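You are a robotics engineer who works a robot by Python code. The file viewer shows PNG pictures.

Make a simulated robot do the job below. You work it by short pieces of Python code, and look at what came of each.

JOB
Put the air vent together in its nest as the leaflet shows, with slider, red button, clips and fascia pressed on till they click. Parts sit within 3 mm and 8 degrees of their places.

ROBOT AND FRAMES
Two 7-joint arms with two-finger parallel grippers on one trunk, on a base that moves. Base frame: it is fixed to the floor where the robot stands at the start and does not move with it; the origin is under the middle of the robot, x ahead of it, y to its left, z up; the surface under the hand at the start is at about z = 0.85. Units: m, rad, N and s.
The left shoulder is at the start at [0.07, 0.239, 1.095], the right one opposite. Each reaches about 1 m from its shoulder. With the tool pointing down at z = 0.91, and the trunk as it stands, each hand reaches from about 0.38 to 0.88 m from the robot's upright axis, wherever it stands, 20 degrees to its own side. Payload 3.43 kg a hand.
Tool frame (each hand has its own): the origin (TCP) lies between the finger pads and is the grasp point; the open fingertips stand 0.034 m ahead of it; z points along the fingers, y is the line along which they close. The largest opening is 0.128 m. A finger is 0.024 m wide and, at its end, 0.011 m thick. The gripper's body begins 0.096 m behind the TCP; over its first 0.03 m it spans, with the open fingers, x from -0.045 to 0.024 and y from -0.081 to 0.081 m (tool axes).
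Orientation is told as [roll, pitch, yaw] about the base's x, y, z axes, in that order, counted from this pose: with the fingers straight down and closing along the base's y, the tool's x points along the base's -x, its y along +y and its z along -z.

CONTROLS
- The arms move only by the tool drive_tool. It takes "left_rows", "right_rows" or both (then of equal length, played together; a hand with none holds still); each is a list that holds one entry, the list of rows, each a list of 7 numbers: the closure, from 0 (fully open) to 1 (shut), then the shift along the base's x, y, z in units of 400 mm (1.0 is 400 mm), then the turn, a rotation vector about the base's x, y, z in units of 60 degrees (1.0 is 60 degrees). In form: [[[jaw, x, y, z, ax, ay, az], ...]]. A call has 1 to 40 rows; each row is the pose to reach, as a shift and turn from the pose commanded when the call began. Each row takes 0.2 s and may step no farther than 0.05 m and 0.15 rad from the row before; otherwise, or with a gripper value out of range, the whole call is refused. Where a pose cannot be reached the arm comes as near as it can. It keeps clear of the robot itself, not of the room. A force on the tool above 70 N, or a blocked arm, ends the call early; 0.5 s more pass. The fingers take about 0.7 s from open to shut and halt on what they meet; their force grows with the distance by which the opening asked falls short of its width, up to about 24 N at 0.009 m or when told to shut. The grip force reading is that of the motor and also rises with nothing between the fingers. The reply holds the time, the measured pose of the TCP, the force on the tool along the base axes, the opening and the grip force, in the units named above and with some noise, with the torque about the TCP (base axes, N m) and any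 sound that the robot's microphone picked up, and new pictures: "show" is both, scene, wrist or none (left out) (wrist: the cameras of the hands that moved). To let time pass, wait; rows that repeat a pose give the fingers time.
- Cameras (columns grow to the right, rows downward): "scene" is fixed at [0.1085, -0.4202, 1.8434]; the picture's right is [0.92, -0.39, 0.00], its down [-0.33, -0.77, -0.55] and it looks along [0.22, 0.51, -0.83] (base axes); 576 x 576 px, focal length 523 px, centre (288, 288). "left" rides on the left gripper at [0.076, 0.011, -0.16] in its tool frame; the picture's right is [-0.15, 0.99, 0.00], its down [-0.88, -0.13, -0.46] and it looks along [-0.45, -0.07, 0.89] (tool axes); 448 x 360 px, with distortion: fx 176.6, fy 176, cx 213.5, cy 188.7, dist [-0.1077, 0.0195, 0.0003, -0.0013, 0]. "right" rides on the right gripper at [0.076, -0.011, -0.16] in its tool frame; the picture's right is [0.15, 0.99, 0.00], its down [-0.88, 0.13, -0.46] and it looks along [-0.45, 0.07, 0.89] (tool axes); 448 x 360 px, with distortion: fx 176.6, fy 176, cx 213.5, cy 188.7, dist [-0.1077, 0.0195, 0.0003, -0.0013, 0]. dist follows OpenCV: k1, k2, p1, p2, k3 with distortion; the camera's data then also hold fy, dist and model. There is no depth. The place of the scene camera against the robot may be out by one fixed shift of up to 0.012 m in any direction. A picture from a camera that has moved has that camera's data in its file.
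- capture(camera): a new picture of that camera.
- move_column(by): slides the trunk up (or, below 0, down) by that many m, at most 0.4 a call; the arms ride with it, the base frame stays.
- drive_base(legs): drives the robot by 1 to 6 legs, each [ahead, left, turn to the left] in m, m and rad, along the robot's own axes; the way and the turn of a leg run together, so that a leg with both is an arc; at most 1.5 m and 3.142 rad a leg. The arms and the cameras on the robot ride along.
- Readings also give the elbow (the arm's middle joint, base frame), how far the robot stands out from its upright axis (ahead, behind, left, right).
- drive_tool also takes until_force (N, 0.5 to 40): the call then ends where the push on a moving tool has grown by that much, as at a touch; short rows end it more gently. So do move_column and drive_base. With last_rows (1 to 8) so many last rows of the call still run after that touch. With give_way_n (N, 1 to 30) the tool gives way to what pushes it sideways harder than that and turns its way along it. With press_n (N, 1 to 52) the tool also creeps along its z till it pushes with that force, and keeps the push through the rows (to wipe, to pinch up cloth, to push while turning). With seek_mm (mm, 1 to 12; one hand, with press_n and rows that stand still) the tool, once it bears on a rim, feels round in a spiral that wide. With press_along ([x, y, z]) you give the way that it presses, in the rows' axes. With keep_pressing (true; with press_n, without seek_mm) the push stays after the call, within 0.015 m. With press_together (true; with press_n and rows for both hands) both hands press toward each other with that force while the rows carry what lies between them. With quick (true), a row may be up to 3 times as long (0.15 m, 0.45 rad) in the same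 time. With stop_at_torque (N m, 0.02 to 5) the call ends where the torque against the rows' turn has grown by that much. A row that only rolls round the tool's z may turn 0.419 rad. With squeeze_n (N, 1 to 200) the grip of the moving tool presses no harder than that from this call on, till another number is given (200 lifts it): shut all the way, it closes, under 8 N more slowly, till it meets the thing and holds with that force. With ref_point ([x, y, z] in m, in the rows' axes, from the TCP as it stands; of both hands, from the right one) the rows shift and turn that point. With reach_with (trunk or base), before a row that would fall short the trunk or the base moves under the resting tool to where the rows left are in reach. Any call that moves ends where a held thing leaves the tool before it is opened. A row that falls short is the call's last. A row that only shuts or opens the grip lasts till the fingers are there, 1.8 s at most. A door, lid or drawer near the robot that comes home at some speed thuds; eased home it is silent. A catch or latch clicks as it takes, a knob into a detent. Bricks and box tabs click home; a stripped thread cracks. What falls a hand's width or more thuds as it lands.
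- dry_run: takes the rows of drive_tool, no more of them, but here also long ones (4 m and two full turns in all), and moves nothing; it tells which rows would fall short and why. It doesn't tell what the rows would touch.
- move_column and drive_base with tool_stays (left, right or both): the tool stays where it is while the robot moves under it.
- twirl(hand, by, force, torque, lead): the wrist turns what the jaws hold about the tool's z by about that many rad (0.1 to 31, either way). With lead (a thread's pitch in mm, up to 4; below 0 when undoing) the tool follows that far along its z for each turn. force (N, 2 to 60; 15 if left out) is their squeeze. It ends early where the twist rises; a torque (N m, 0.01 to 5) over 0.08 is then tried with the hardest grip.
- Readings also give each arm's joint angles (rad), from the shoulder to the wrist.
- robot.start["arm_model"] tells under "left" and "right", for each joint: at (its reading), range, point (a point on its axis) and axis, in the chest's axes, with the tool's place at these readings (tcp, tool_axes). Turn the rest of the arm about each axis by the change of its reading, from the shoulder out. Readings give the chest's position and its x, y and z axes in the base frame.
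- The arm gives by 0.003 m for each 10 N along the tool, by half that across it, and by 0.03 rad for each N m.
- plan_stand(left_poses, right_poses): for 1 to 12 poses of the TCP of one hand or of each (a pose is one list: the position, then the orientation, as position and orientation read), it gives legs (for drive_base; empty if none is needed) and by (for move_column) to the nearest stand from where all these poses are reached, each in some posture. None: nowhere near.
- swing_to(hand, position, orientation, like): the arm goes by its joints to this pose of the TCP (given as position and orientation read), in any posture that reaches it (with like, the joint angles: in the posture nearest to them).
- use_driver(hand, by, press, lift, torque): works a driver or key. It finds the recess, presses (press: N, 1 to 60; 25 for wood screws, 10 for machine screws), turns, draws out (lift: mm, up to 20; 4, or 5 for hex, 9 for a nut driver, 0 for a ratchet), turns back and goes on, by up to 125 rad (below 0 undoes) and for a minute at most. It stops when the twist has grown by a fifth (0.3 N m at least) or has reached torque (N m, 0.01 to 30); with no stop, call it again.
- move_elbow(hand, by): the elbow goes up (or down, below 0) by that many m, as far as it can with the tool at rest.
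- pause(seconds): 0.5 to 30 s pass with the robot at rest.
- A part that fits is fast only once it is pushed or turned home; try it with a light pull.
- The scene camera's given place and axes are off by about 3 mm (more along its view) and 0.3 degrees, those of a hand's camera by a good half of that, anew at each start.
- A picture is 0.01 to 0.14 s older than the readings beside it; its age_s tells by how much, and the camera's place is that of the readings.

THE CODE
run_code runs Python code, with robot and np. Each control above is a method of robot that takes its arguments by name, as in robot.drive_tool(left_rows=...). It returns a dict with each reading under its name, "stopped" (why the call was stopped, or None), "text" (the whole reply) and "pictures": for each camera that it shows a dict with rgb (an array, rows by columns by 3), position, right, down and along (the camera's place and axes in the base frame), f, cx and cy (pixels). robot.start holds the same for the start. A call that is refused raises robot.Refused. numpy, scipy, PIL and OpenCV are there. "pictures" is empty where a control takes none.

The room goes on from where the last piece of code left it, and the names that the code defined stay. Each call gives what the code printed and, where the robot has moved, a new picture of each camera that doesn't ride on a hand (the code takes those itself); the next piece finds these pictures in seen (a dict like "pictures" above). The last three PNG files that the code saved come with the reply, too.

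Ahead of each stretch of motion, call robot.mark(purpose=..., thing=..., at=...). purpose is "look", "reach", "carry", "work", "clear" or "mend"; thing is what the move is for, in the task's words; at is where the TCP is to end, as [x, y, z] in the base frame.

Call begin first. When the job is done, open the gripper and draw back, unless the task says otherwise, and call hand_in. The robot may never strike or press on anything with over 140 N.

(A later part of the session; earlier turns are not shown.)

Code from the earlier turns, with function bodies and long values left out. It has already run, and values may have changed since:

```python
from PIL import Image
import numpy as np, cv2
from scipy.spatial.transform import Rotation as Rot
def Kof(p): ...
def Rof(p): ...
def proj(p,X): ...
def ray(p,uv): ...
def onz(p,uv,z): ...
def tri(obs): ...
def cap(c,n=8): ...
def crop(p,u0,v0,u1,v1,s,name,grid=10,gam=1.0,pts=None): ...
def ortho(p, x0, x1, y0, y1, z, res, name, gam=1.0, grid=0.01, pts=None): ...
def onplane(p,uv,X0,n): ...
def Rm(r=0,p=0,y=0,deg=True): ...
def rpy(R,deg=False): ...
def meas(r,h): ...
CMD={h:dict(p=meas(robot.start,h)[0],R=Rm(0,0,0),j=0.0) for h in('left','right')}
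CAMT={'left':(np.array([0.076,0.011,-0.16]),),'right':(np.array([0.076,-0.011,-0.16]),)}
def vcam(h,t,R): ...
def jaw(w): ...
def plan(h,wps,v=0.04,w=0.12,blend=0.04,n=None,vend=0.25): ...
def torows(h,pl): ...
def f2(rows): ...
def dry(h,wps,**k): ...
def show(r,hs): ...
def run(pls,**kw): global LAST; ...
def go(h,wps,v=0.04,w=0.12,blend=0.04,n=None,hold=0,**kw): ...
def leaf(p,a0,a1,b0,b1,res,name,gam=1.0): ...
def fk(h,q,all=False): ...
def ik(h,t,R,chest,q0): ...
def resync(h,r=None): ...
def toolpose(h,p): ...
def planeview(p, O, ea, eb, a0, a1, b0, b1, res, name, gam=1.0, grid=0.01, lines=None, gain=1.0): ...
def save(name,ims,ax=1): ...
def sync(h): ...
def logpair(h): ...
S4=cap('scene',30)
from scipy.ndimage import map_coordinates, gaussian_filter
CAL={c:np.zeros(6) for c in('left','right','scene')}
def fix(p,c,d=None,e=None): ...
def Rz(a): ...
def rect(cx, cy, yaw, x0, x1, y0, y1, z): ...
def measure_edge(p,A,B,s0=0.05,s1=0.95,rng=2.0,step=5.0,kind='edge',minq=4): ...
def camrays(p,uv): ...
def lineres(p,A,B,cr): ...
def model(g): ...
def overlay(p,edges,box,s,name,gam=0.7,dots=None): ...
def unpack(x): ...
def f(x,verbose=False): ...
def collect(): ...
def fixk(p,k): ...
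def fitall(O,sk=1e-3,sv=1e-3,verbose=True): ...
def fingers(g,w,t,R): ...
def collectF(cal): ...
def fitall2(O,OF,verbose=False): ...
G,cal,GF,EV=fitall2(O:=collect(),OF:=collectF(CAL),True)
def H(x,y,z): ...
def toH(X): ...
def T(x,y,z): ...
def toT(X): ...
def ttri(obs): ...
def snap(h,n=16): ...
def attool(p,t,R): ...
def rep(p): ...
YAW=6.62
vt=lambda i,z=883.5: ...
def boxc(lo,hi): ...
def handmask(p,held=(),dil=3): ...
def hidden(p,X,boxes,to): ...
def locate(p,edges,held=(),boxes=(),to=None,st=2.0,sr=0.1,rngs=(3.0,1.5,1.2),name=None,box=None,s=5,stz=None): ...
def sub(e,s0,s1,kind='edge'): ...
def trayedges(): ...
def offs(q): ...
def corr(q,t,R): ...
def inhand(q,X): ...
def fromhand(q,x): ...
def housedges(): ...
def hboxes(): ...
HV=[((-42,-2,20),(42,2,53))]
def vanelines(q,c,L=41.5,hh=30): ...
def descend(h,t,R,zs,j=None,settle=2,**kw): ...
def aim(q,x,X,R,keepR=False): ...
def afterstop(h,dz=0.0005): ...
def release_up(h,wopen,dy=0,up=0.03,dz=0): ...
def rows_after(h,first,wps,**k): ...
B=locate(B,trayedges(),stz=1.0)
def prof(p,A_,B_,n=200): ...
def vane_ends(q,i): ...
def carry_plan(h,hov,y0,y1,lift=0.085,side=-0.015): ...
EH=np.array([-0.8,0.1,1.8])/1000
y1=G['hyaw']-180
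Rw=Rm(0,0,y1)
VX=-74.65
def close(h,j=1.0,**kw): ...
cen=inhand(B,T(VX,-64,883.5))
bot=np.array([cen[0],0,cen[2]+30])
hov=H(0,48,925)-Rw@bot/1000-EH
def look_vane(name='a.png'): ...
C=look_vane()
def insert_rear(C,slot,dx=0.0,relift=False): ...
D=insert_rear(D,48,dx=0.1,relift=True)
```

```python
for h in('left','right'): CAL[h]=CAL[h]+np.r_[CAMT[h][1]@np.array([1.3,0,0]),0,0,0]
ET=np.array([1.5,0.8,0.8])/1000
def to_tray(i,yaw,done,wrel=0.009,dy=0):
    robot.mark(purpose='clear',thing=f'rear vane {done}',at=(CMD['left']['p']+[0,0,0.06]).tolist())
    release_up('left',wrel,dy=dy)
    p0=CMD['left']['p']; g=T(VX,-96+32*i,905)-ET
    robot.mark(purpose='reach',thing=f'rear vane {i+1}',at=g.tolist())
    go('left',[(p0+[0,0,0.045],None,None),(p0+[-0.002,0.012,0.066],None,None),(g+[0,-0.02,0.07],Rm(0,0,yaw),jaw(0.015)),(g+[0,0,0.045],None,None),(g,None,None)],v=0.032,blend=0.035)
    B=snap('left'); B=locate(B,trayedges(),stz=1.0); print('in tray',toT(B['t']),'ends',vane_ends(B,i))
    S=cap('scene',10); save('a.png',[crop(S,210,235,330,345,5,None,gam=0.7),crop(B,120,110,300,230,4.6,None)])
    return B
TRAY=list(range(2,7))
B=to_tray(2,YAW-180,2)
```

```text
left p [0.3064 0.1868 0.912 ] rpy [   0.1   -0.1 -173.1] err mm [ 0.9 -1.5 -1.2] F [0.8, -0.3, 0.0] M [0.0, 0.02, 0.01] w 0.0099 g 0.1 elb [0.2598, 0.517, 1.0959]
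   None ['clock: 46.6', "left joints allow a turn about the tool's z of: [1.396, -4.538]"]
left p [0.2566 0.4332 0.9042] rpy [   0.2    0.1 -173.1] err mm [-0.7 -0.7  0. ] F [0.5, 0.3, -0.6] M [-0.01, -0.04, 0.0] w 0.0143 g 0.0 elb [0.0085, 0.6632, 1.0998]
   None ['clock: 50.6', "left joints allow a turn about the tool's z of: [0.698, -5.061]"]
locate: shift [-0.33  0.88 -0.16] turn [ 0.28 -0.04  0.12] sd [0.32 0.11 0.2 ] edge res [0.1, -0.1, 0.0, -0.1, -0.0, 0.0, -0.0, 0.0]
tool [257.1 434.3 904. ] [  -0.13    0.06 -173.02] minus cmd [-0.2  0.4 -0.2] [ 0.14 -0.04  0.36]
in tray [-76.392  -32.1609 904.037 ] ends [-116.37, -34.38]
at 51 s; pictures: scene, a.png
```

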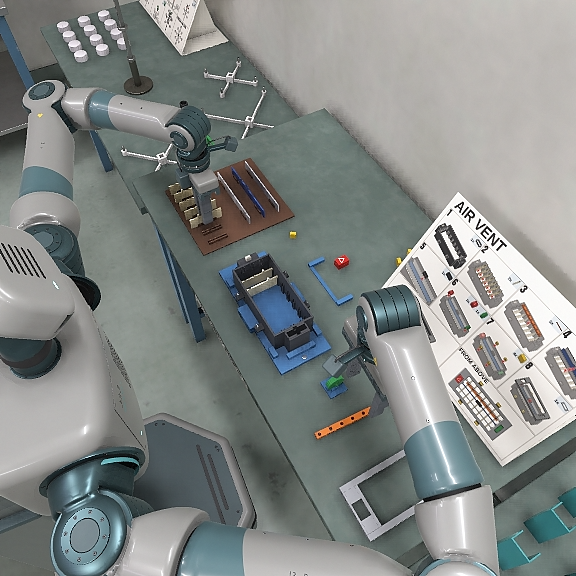

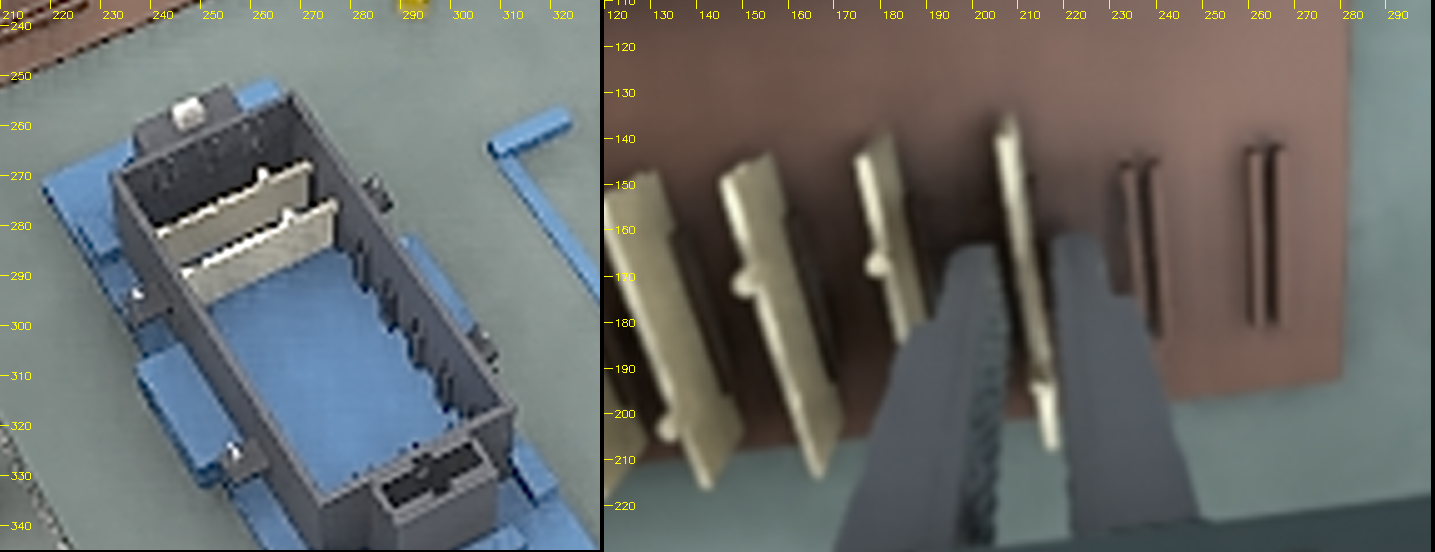

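```python
EH=np.array([0.9,0.0,1.6])/1000
def near_end(q):
    xs=np.linspace(cen[0]+41.3-5,cen[0]+41.3+5,200); pr=prof(q,fromhand(q,[xs[0],0,cen[2]+30]),fromhand(q,[xs[-1],0,cen[2]+30]))[:,0]
    g=-gaussian_filter(pr,8,order=1); return round(float(xs[40+np.argmax(g[40:-30])]-cen[0]-41.3),2)
def grip_carry(B,i,slot,y0,y1,eh=EH):
    global cen,bot,Rw
    e=vane_ends(B,i); xc=e[1]-41.3 if abs(y0)<90 else e[0]+41.3
    xc=0.6*xc+0.4*-74.8
    cen=inhand(B,T(xc,-96+32*i,883.5)); bot=np.array([cen[0],0,cen[2]+30]); Rw=Rm(0,0,y1); print('cen',cen)
    close('left'); TRAY.remove(i)
    robot.mark(purpose='carry',thing=f'rear vane {i+1}',at=H(0,slot,912).tolist())
    hov=H(0,slot,924)-Rw@bot/1000-eh
    go('left',carry_plan('left',hov,y0,y1),v=0.034,w=0.135)
    C=look_vane(); print('near end off',near_end(C)); return C
C=grip_carry(B,2,24,YAW-180,G['hyaw'])
```

```text
cen [ 1.4097 -0.1044 20.5388]
left p [0.2566 0.4334 0.9043] rpy [   0.1    0.  -173.5] err mm [-0.7 -0.5  0.1] F [0.3, -0.1, 0.1] M [-0.02, 0.01, 0.01] w 0.0018 g 23.5 elb [0.0085, 0.6632, 1.0998]
   None ['clock: 51.4', "left joints allow a turn about the tool's z of: [0.698, -5.061]"]
left p [0.3118 0.1638 0.9728] rpy [-0.1  0.   6.6] err mm [ 1.1 -0.3 -0.1] F [-0.1, -1.3, -0.4] M [0.0, -0.01, -0.03] w 0.0018 g 23.9 elb [0.2661, 0.4972, 1.178]
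   None ['clock: 57.8', "left joints allow a turn about the tool's z of: [4.712, -1.396]"]
locate: shift [0.97 0.07 0.69] turn [ 0.   -0.01 -0.07] sd [0.15 0.2  0.23] edge res [0.2, 0.1, -0.1, -0.0, -0.0, 0.1, 0.2, -0.1]
tool [312.8 163.9 973.6] [-0.05 -0.    6.44] minus cmd [ 2.1 -0.2  0.6] [-0.05 -0.01 -0.21]
[[ 42.5  23.5 953. ]
 [-40.1  23.8 953. ]
 [-40.1  23.8 923. ]
 [ 42.5  23.5 923. ]]
near end off -0.98
at 58 s; pictures: scene, a.png
```

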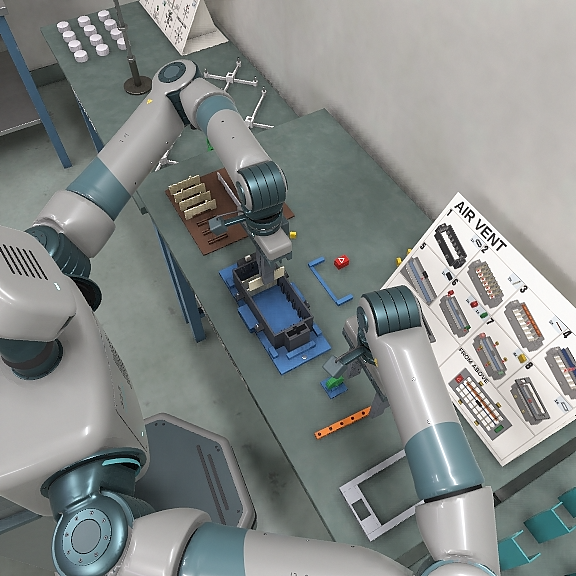

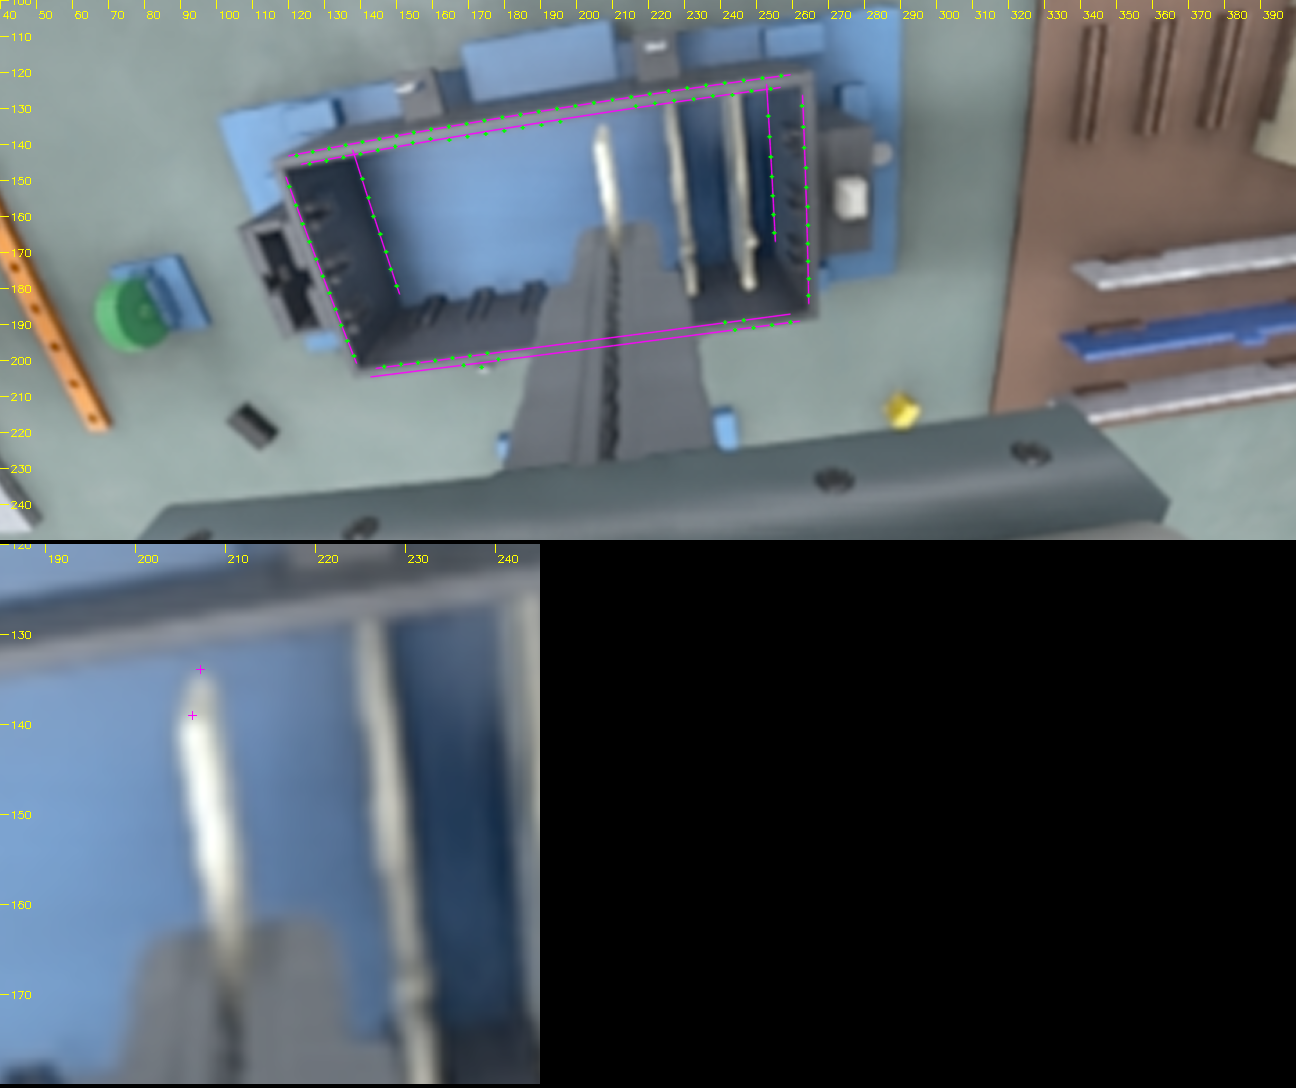

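```python
D=insert_rear(C,24,dx=0.1)
```

```text
left p [0.3099 0.165  0.9682] rpy [-0.1  0.   6.6] err mm [ 0.4  0.6 59.8] F [0.2, 0.2, 0.4] M [-0.01, -0.03, -0.01] w 0.0018 g 24.3 elb [0.2669, 0.5001, 1.1771]
   stopped in row 5 (left hand): the force on the tool changed by as much as was asked; the commanded pose now lies on the row's line, as far along as the tool got ['clock: 59.3', "left joints allow a turn about the tool's z of: [4.712, -1.396]", "stopped in row 5 (left hand): the force on the tool changed by as much as was asked; the commanded pose now lies on the row's line, as far along as the tool got"]
locate: shift [2.17 0.9  0.12] turn [-0.   -0.03 -0.06] sd [0.15 0.19 0.23] edge res [0.2, 0.1, -0.1, -0.1, -0.0, 0.1, 0.0, -0.1]
tool [311.9 165.2 968.3] [-0.07 -0.03  6.45] minus cmd [2.4 0.8 0.6] [-0.07 -0.04 -0.2 ]
[[ 41.8  24.9 947.8]
 [-40.8  25.2 947.8]
 [-40.8  25.1 917.8]
 [ 41.8  24.8 917.8]]
at 59 s; pictures: scene, a.png
```

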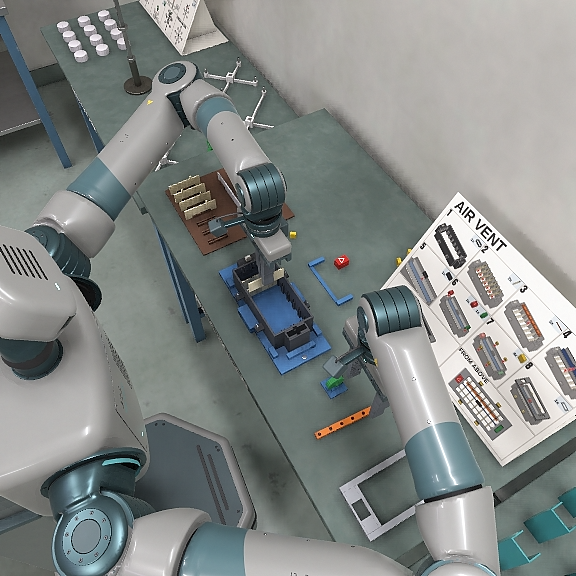

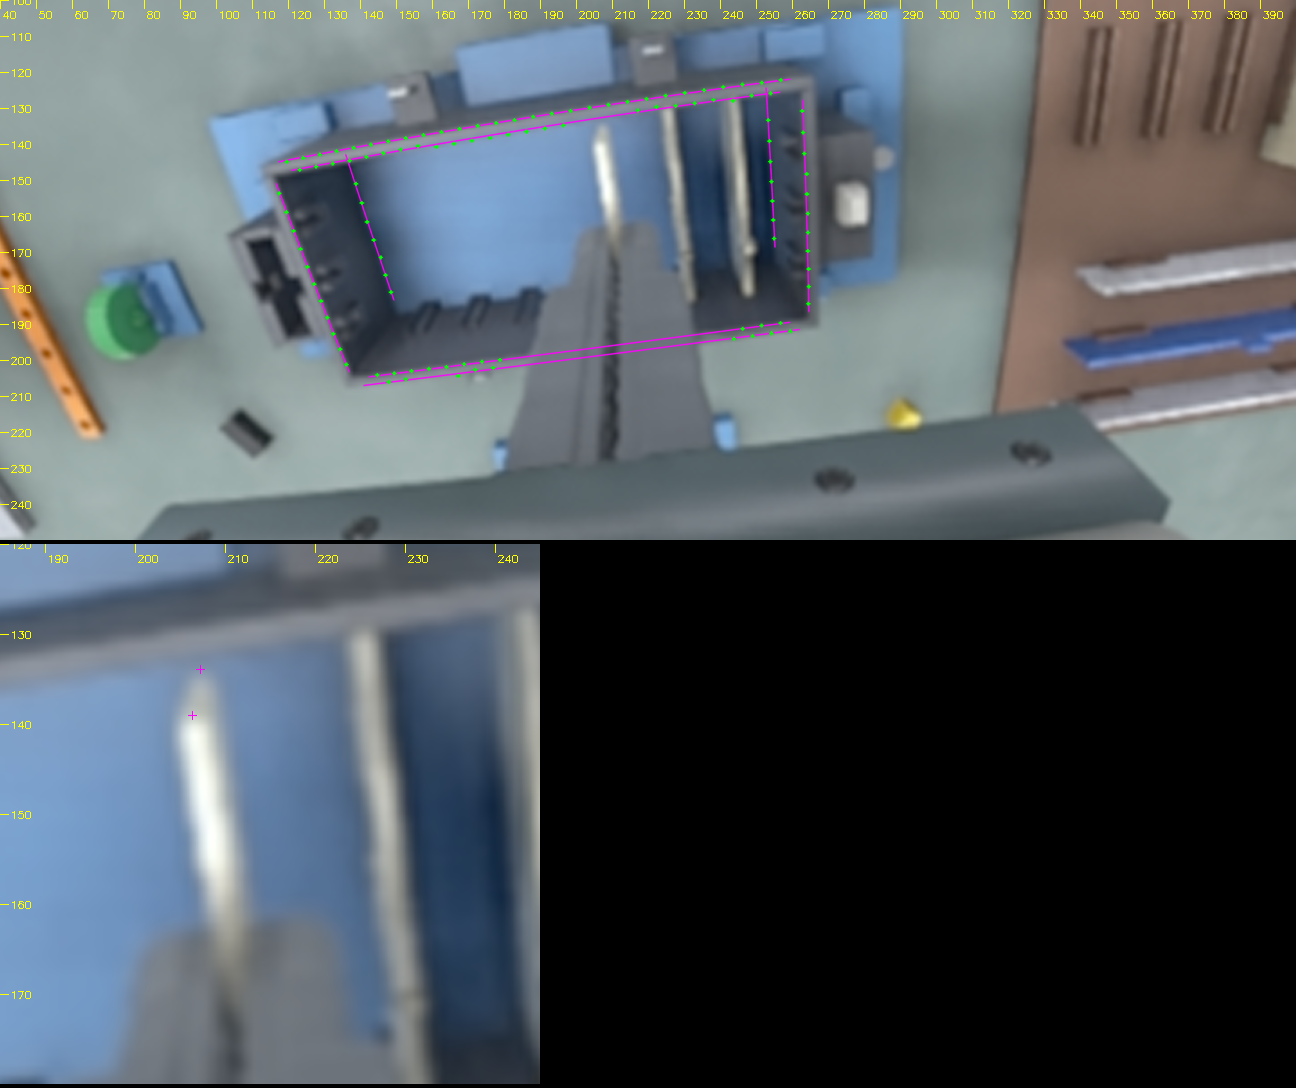

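```python
print(near_end(D)); D=insert_rear(D,24,dx=-0.8,relift=True)
```

```text
-1.08
left p [0.3081 0.163  0.9113] rpy [-0.2  0.   6.6] err mm [-0.2 -0.2  2.9] F [-1.4, -0.9, -0.2] M [-0.03, 0.0, 0.04] w 0.0018 g 24.2 elb [0.2716, 0.5032, 1.1408]
   stopped in row 22 (left hand): the force on the tool changed by as much as was asked; the commanded pose now lies on the row's line, as far along as the tool got ['clock: 64.3', "left joints allow a turn about the tool's z of: [4.712, -1.222]", "stopped in row 22 (left hand): the force on the tool changed by as much as was asked; the commanded pose now lies on the row's line, as far along as the tool got"]
locate: shift [1.94 1.6  0.53] turn [ 0.06 -0.03  0.05] sd [0.09 0.12 0.16] edge res [0.3, 0.2, -0.0, -0.0, -0.1, 0.0, -0.1, -0.1]
tool [310.4 164.6 912.1] [-0.13 -0.08  6.55] minus cmd [2.  1.4 1.3] [-0.12 -0.1  -0.09]
[[ 40.2  24.5 891.6]
 [-42.4  24.6 891.5]
 [-42.3  24.6 861.5]
 [ 40.3  24.4 861.6]]
at 64 s; pictures: scene, a.png
```

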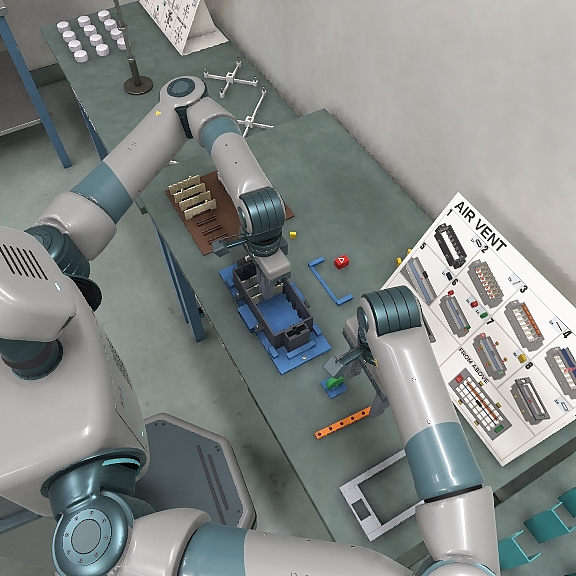

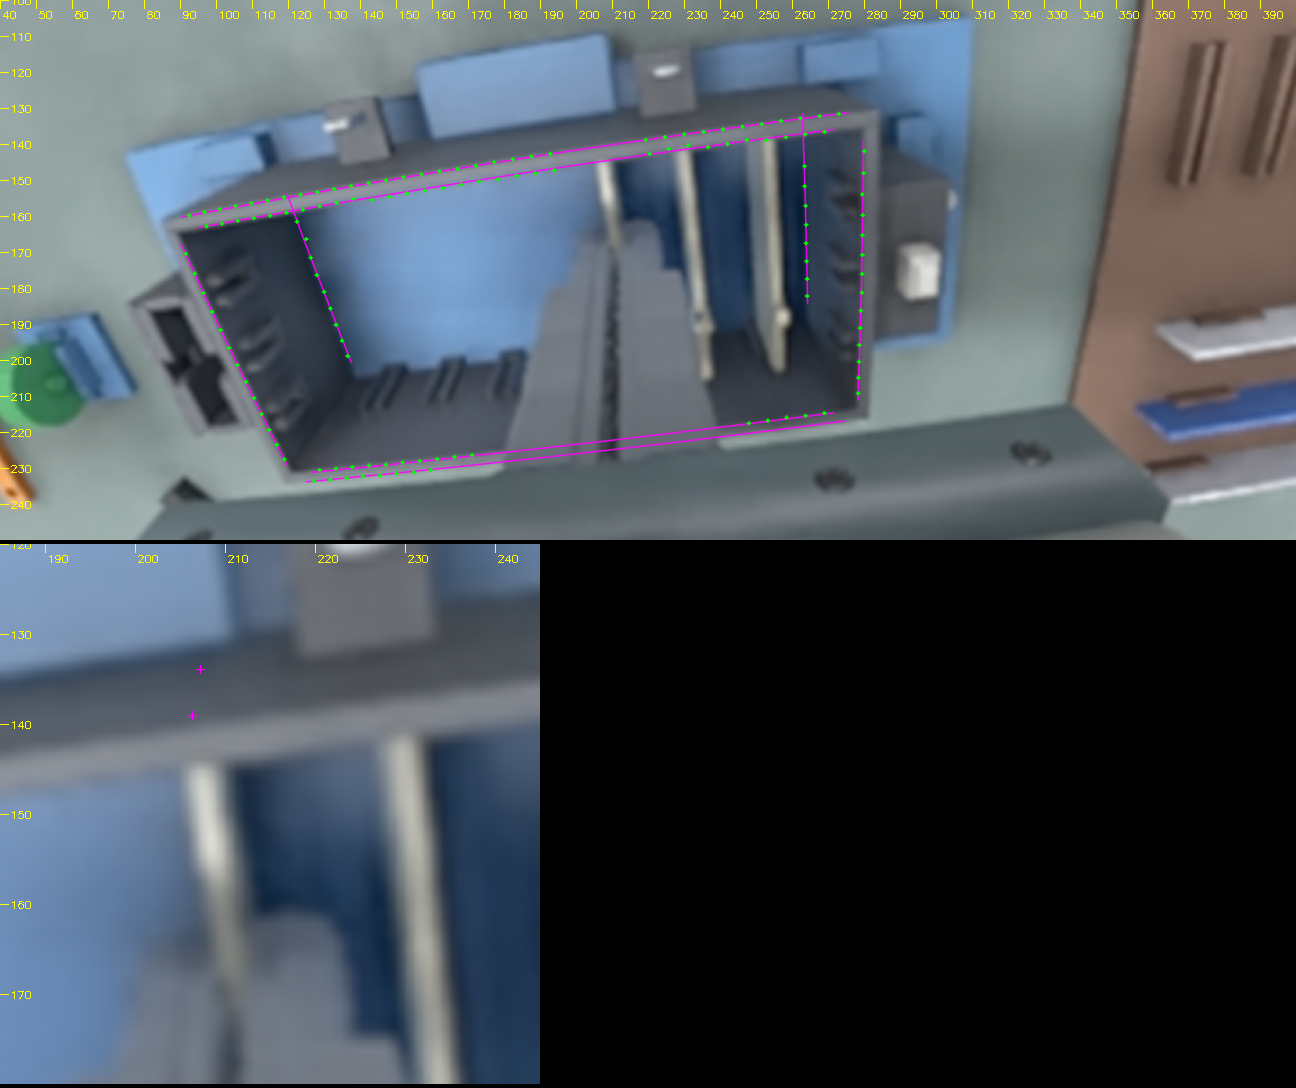

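```python
B=to_tray(3,YAW,3)
def shift_between(a,b,box):
    u0,v0,u1,v1=box; A_=a['rgbf'][v0:v1,u0:u1].mean(2).astype(np.float32); B_=b['rgbf'][v0:v1,u0:u1].mean(2).astype(np.float32)
    W=np.eye(2,3,dtype=np.float32); cc,W=cv2.findTransformECC(A_,B_,W,cv2.MOTION_TRANSLATION,(3,100,1e-6),None,3); return W[:,2].round(2),round(cc,3)
S=cap('scene',16)
print('housing pocket',shift_between(S4,S,(280,318,311,342)),'post',shift_between(S4,S,(236,248,260,263)),'plate',shift_between(S4,S,(275,350,333,378)))
```

```text
left p [0.3078 0.1628 0.9115] rpy [-0.2  0.1  6.6] err mm [-0.5 -0.4  0.7] F [0.4, 0.8, 0.2] M [-0.02, 0.01, 0.01] w 0.0099 g 0.2 elb [0.2722, 0.4983, 1.1398]
   None ['clock: 65.0', "left joints allow a turn about the tool's z of: [4.712, -1.222]"]
left p [0.2528 0.4661 0.9037] rpy [-0.1  0.1  6.5] err mm [-0.8  0.4 -0.5] F [0.1, -0.1, -0.6] M [0.01, 0.02, 0.0] w 0.0139 g 0.1 elb [-0.022, 0.6672, 1.1047]
   None ['clock: 69.2', "left joints allow a turn about the tool's z of: [3.84, -2.094]"]
locate: shift [0.01 1.32 1.25] turn [-0.12 -0.04  0.01] sd [0.16 0.13 0.24] edge res [0.2, -0.1, 0.1, 0.0, 0.0, 0.1]
tool [253.  467.6 905.2] [-0.26  0.    6.47] minus cmd [-0.6  2.   1. ] [-0.25 -0.03 -0.15]
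in tray [-76.5989   1.4176 905.2419] ends [-117.78, -34.93]
housing pocket (array([-0.22,  0.2 ], dtype=float32), 0.987) post (array([-0.06,  0.2 ], dtype=float32), 0.978) plate (array([-0.02,  0.01], dtype=float32), 0.998)
at 69 s; pictures: scene, a.png
```

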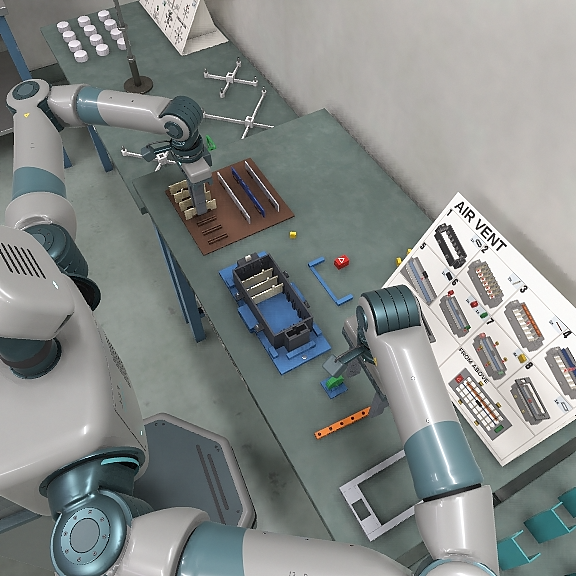

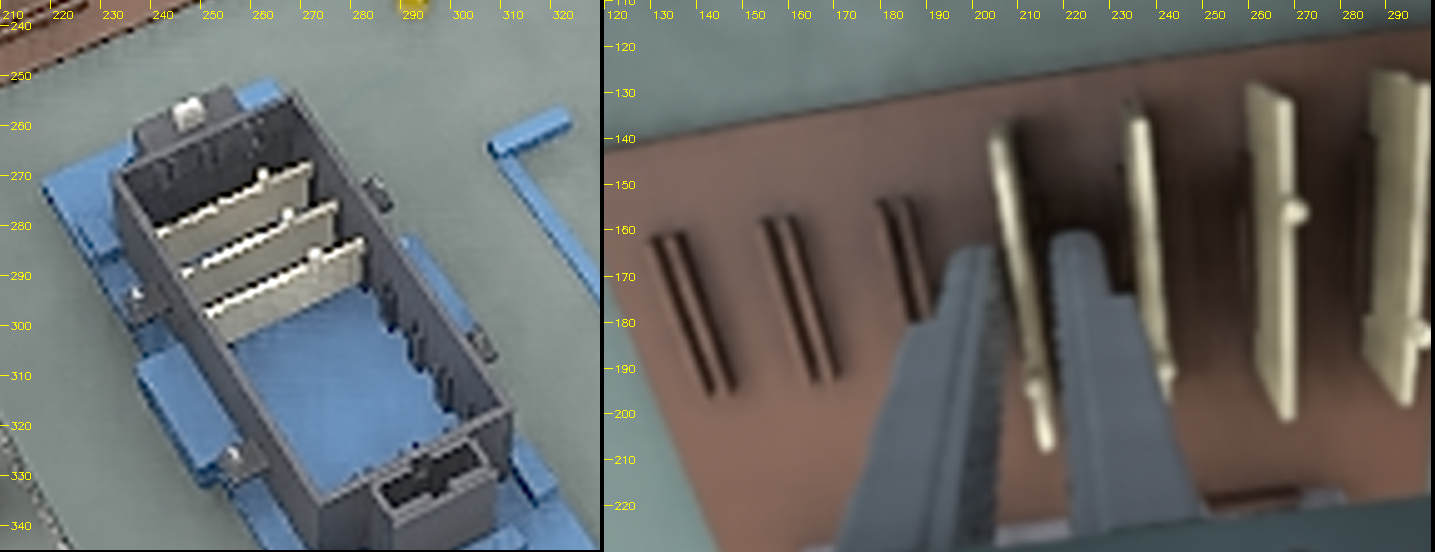

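```python
EH=np.array([1.9,0.4,1.0])/1000; ET=np.array([0.3,1.2,0.6])/1000
def grip_carry(B,i,slot,y0,y1,skew,eh=EH):
    global cen,bot,Rw,Y1,SK
    e=vane_ends(B,i); xc=e[1]-41.3 if abs(y0)<90 else e[0]+41.3
    cen=inhand(B,T(xc,-96+32*i,883.5)); bot=np.array([cen[0],0,cen[2]+30]); Rw=Rm(0,0,y1); Y1=y1; SK=skew; print('cen',cen)
    c=CMD['left']; p=c['p']+(B['R'][:,1]*cen[1]/1000 if abs(cen[1])>0.6 else 0)
    run({'left':[(p,c['R'],c['j']+0.03),(p,c['R'],1.0),(p,c['R'],1.0)] if abs(cen[1])>0.6 else [(p,c['R'],1.0)]*2}); TRAY.remove(i)
    robot.mark(purpose='carry',thing=f'rear vane {i+1}',at=H(0,slot,912).tolist())
    hov=H(0,slot,923)-Rm(0,0,y1+skew)@bot/1000-eh
    go('left',carry_plan('left',hov,y0,y1+skew),v=0.034,w=0.135)
    C=look_vane(); print('near end off',near_end(C)); return C
def insert_skew(C,slot,dx=0.0,dy=0.0):
    e,ER=offs(C); pl=[]
    yawerr=np.degrees(Rot.from_matrix(ER).as_rotvec())[2]
    for z,s in zip([920,917,914,910.5,907,903,899,894,890,887,884.5,882,879,875,870.5,867,864.5,863,861.8,860.6,859.5,858.5],[1,1,1,.85,.55,.25,.05]+[0]*20):
        R=Rm(0,0,Y1+SK*s); pl.append((H(dx,slot+dy,z)-R@bot/1000-e,Rz(-0.5*yawerr)@R,1.0))
    run({'left':pl},until_force=4.5); afterstop('left')
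    return look_vane()
C=grip_carry(B,3,0,YAW,G['hyaw'],15)
```

```text
cen [-0.3718 -1.3196 21.7481]
left p [0.2535 0.4649 0.9049] rpy [-0.1  0.1  6.6] err mm [-0.2  0.5  0.7] F [0.3, 1.1, 0.3] M [0.08, -0.03, 0.02] w 0.002 g 24.1 elb [-0.0207, 0.6683, 1.1052]
   None ['clock: 69.8', "left joints allow a turn about the tool's z of: [3.84, -2.094]"]
left p [0.3106 0.1389 0.9763] rpy [-0.1  0.  21.5] err mm [-0.1 -0.7  2.6] F [0.1, 0.4, -0.4] M [0.01, -0.03, 0.01] w 0.002 g 24.2 elb [0.2806, 0.4787, 1.1844]
   None ['clock: 73.9', "left joints allow a turn about the tool's z of: [5.061, -1.047]"]
locate: shift [1.76 0.91 0.37] turn [-0.    0.    0.12] sd [0.15 0.2  0.23] edge res [0.1, 0.1, -0.1, -0.0, -0.1, 0.2, 0.0, -0.1]
tool [312.5 139.8 976.2] [-0.07 -0.04 21.7 ] minus cmd [1.8 0.3 2.5] [-0.05 -0.06  0.06]
[[ 39.8  10.6 954.5]
 [-40.  -10.9 954.5]
 [-40.  -10.9 924.5]
 [ 39.8  10.5 924.5]]
near end off 0.18
at 74 s; pictures: scene, a.png
```

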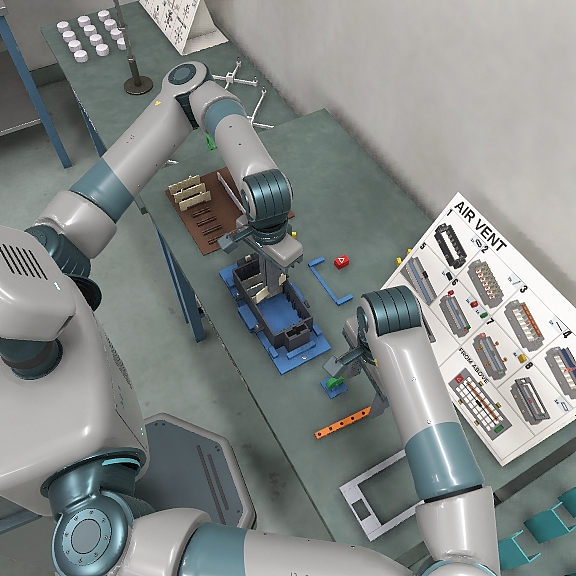

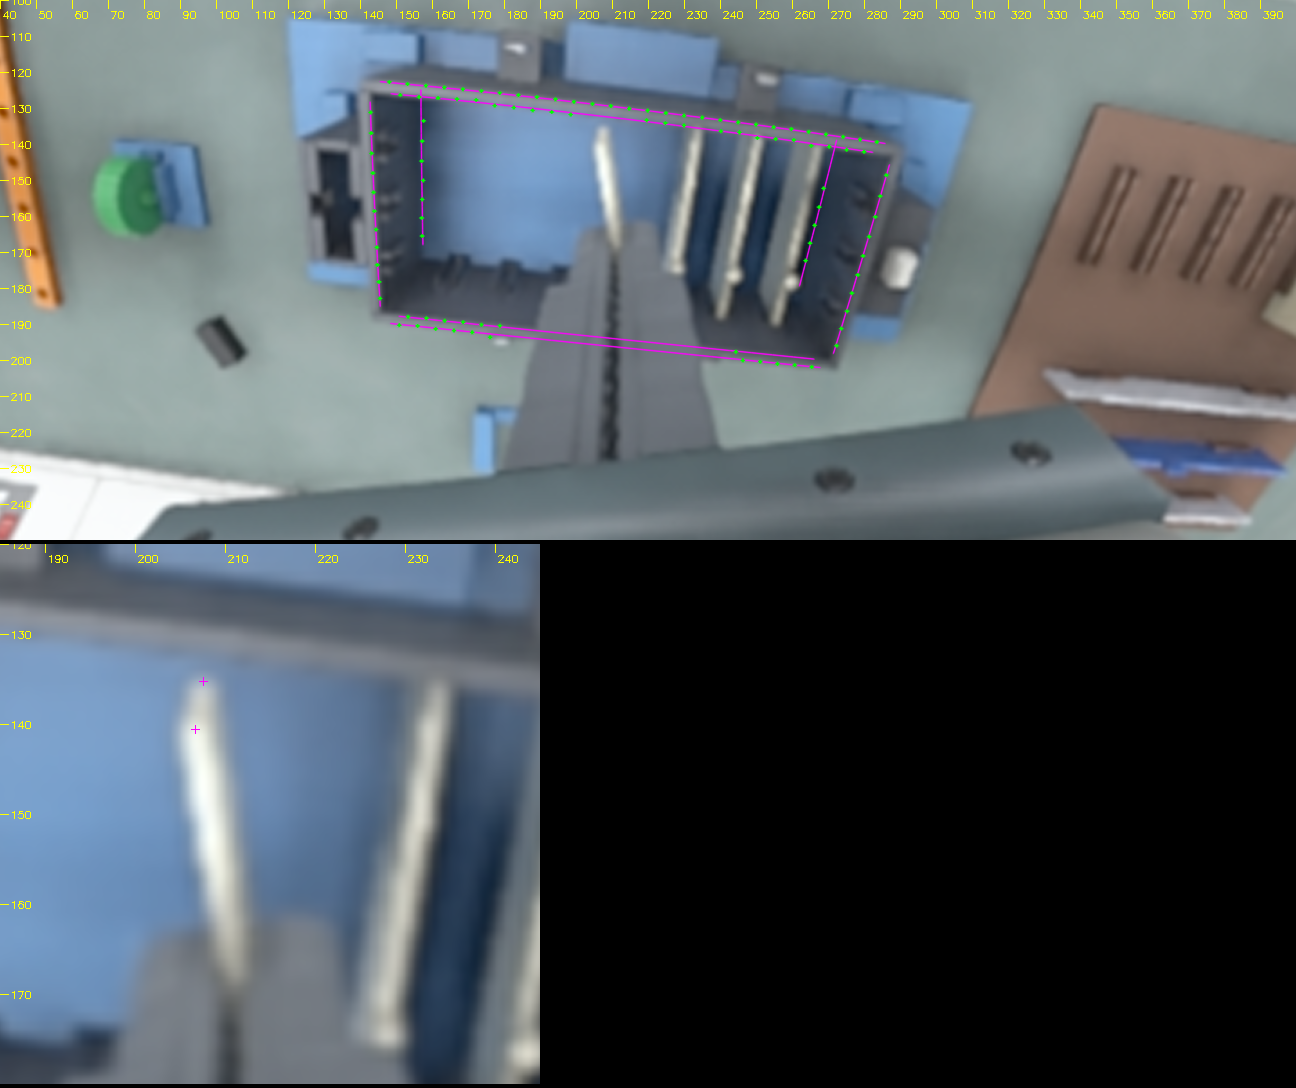

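```python
D=insert_skew(C,0,dx=0.3)
```

```text
left p [0.3106 0.1414 0.9135] rpy [0.  0.3 6.8] err mm [-0.5  1.5  5.7] F [0.3, -0.9, 0.3] M [-0.02, -0.02, -0.05] w 0.002 g 23.6 elb [0.2885, 0.474, 1.1428]
   stopped in row 20 (left hand): the force on the tool changed by as much as was asked; the commanded pose now lies on the row's line, as far along as the tool got ['clock: 78.5', "left joints allow a turn about the tool's z of: [4.712, -1.222]", "stopped in row 20 (left hand): the force on the tool changed by as much as was asked; the commanded pose now lies on the row's line, as far along as the tool got"]
locate: shift [ 1.6  -0.32 -0.28] turn [ 0.04 -0.04 -0.1 ] sd [0.09 0.12 0.14] edge res [0.3, 0.3, -0.0, -0.1, -0.1, 0.0, 0.1, -0.1]
tool [312.5 140.5 913.4] [0.02 0.25 6.73] minus cmd [1.4 0.6 0.4] [-0.01  0.25  0.11]
[[ 41.2   0.5 891.4]
 [-41.4   0.3 891.8]
 [-41.6   0.4 861.8]
 [ 41.    0.5 861.4]]
at 79 s; pictures: scene, a.png
```

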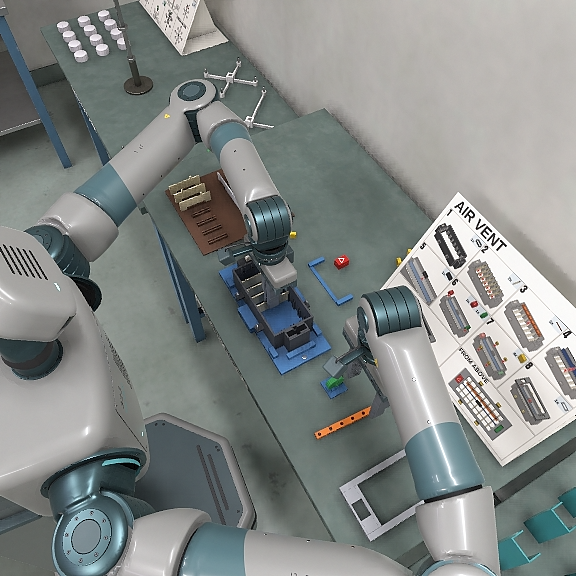

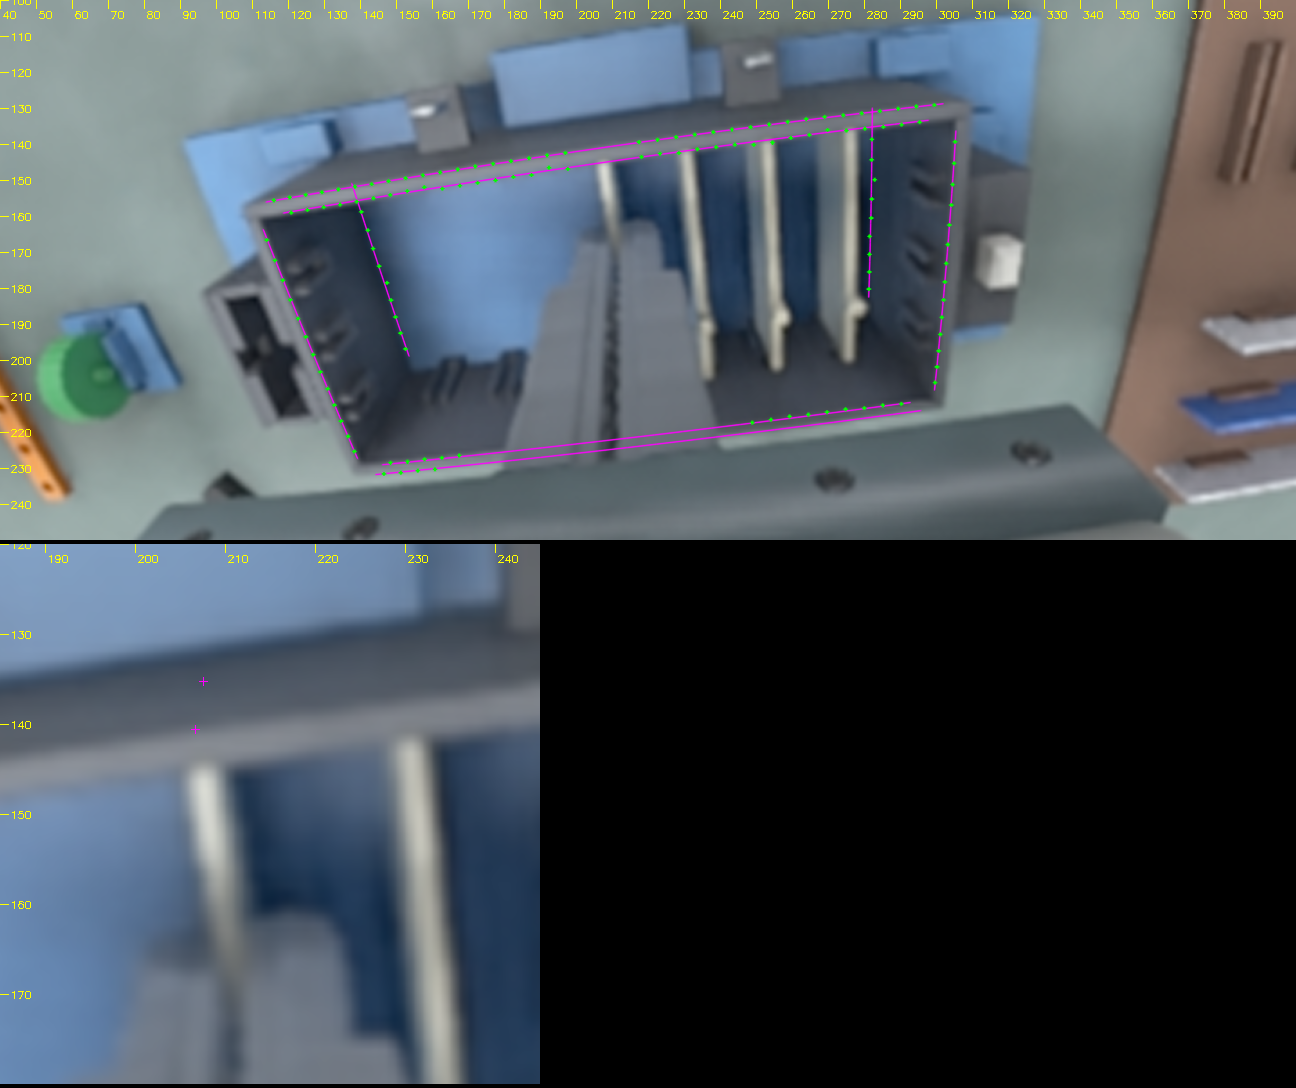

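```python
B=to_tray(4,YAW,4)
Image.open('a.png').save('b.png')
assert abs(toT(B['t'])[1]-32)<3
C=grip_carry(B,4,-24,YAW,G['hyaw'],15)
```

```text
left p [0.3111 0.1413 0.9138] rpy [0.  0.3 6.8] err mm [0.  1.4 0.8] F [-0.1, 0.1, 0.3] M [0.01, -0.05, 0.0] w 0.0097 g 0.0 elb [0.2885, 0.474, 1.1428]
   None ['clock: 79.9', "left joints allow a turn about the tool's z of: [4.712, -1.222]"]
left p [0.2515 0.4976 0.9054] rpy [ 0.1 -0.1  6.6] err mm [0.4 0.5 1. ] F [-0.2, -0.6, 0.3] M [-0.03, 0.01, -0.01] w 0.0148 g 0.0 elb [-0.0424, 0.6692, 1.1031]
   None ['clock: 84.5', "left joints allow a turn about the tool's z of: [3.665, -2.269]"]
locate: shift [ 0.96  2.45 -0.1 ] turn [-0.06 -0.03  0.03] sd [0.17 0.13 0.29] edge res [0.3, -0.2, -0.0, 0.0, 0.1, 0.1]
tool [252.4 499.9 905.2] [-0.01 -0.06  6.67] minus cmd [1.2 2.8 0.8] [ 0.   -0.06  0.05]
in tray [-73.5212  33.5186 905.205 ] ends [-115.47, -33.02]
cen [ 0.8252 -1.5147 21.7043]
left p [0.2509 0.4971 0.9052] rpy [ 0.1 -0.1  6.8] err mm [-0.4  1.6  0.8] F [-0.4, 1.9, 0.2] M [0.08, -0.02, 0.02] w 0.0019 g 23.9 elb [-0.0367, 0.6678, 1.1002]
   None ['clock: 85.1', "left joints allow a turn about the tool's z of: [3.665, -2.269]"]
left p [0.3145 0.1166 0.9736] rpy [-0.1 -0.2 21.6] err mm [-0.1  0.4 -0.1] F [0.3, -0.2, 0.5] M [0.0, 0.0, 0.0] w 0.0019 g 23.9 elb [0.2936, 0.4506, 1.1912]
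   None ['clock: 89.5', "left joints allow a turn about the tool's z of: [5.061, -1.047]"]
locate: shift [0.5  0.18 0.62] turn [ 0.01  0.01 -0.08] sd [0.16 0.2  0.26] edge res [-0.0, 0.1, -0.1, -0.1, 0.0, 0.9, 0.4, -0.1]
tool [314.9 116.2 974.4] [-0.05 -0.22 21.53] minus cmd [0.3 0.1 0.7] [ 0.03 -0.23 -0.12]
[[ 38.4 -13.5 952.8]
 [-41.5 -34.8 952.5]
 [-41.4 -34.8 922.5]
 [ 38.5 -13.5 922.8]]
near end off 0.18
at 90 s; pictures: scene, b.png, a.png
```

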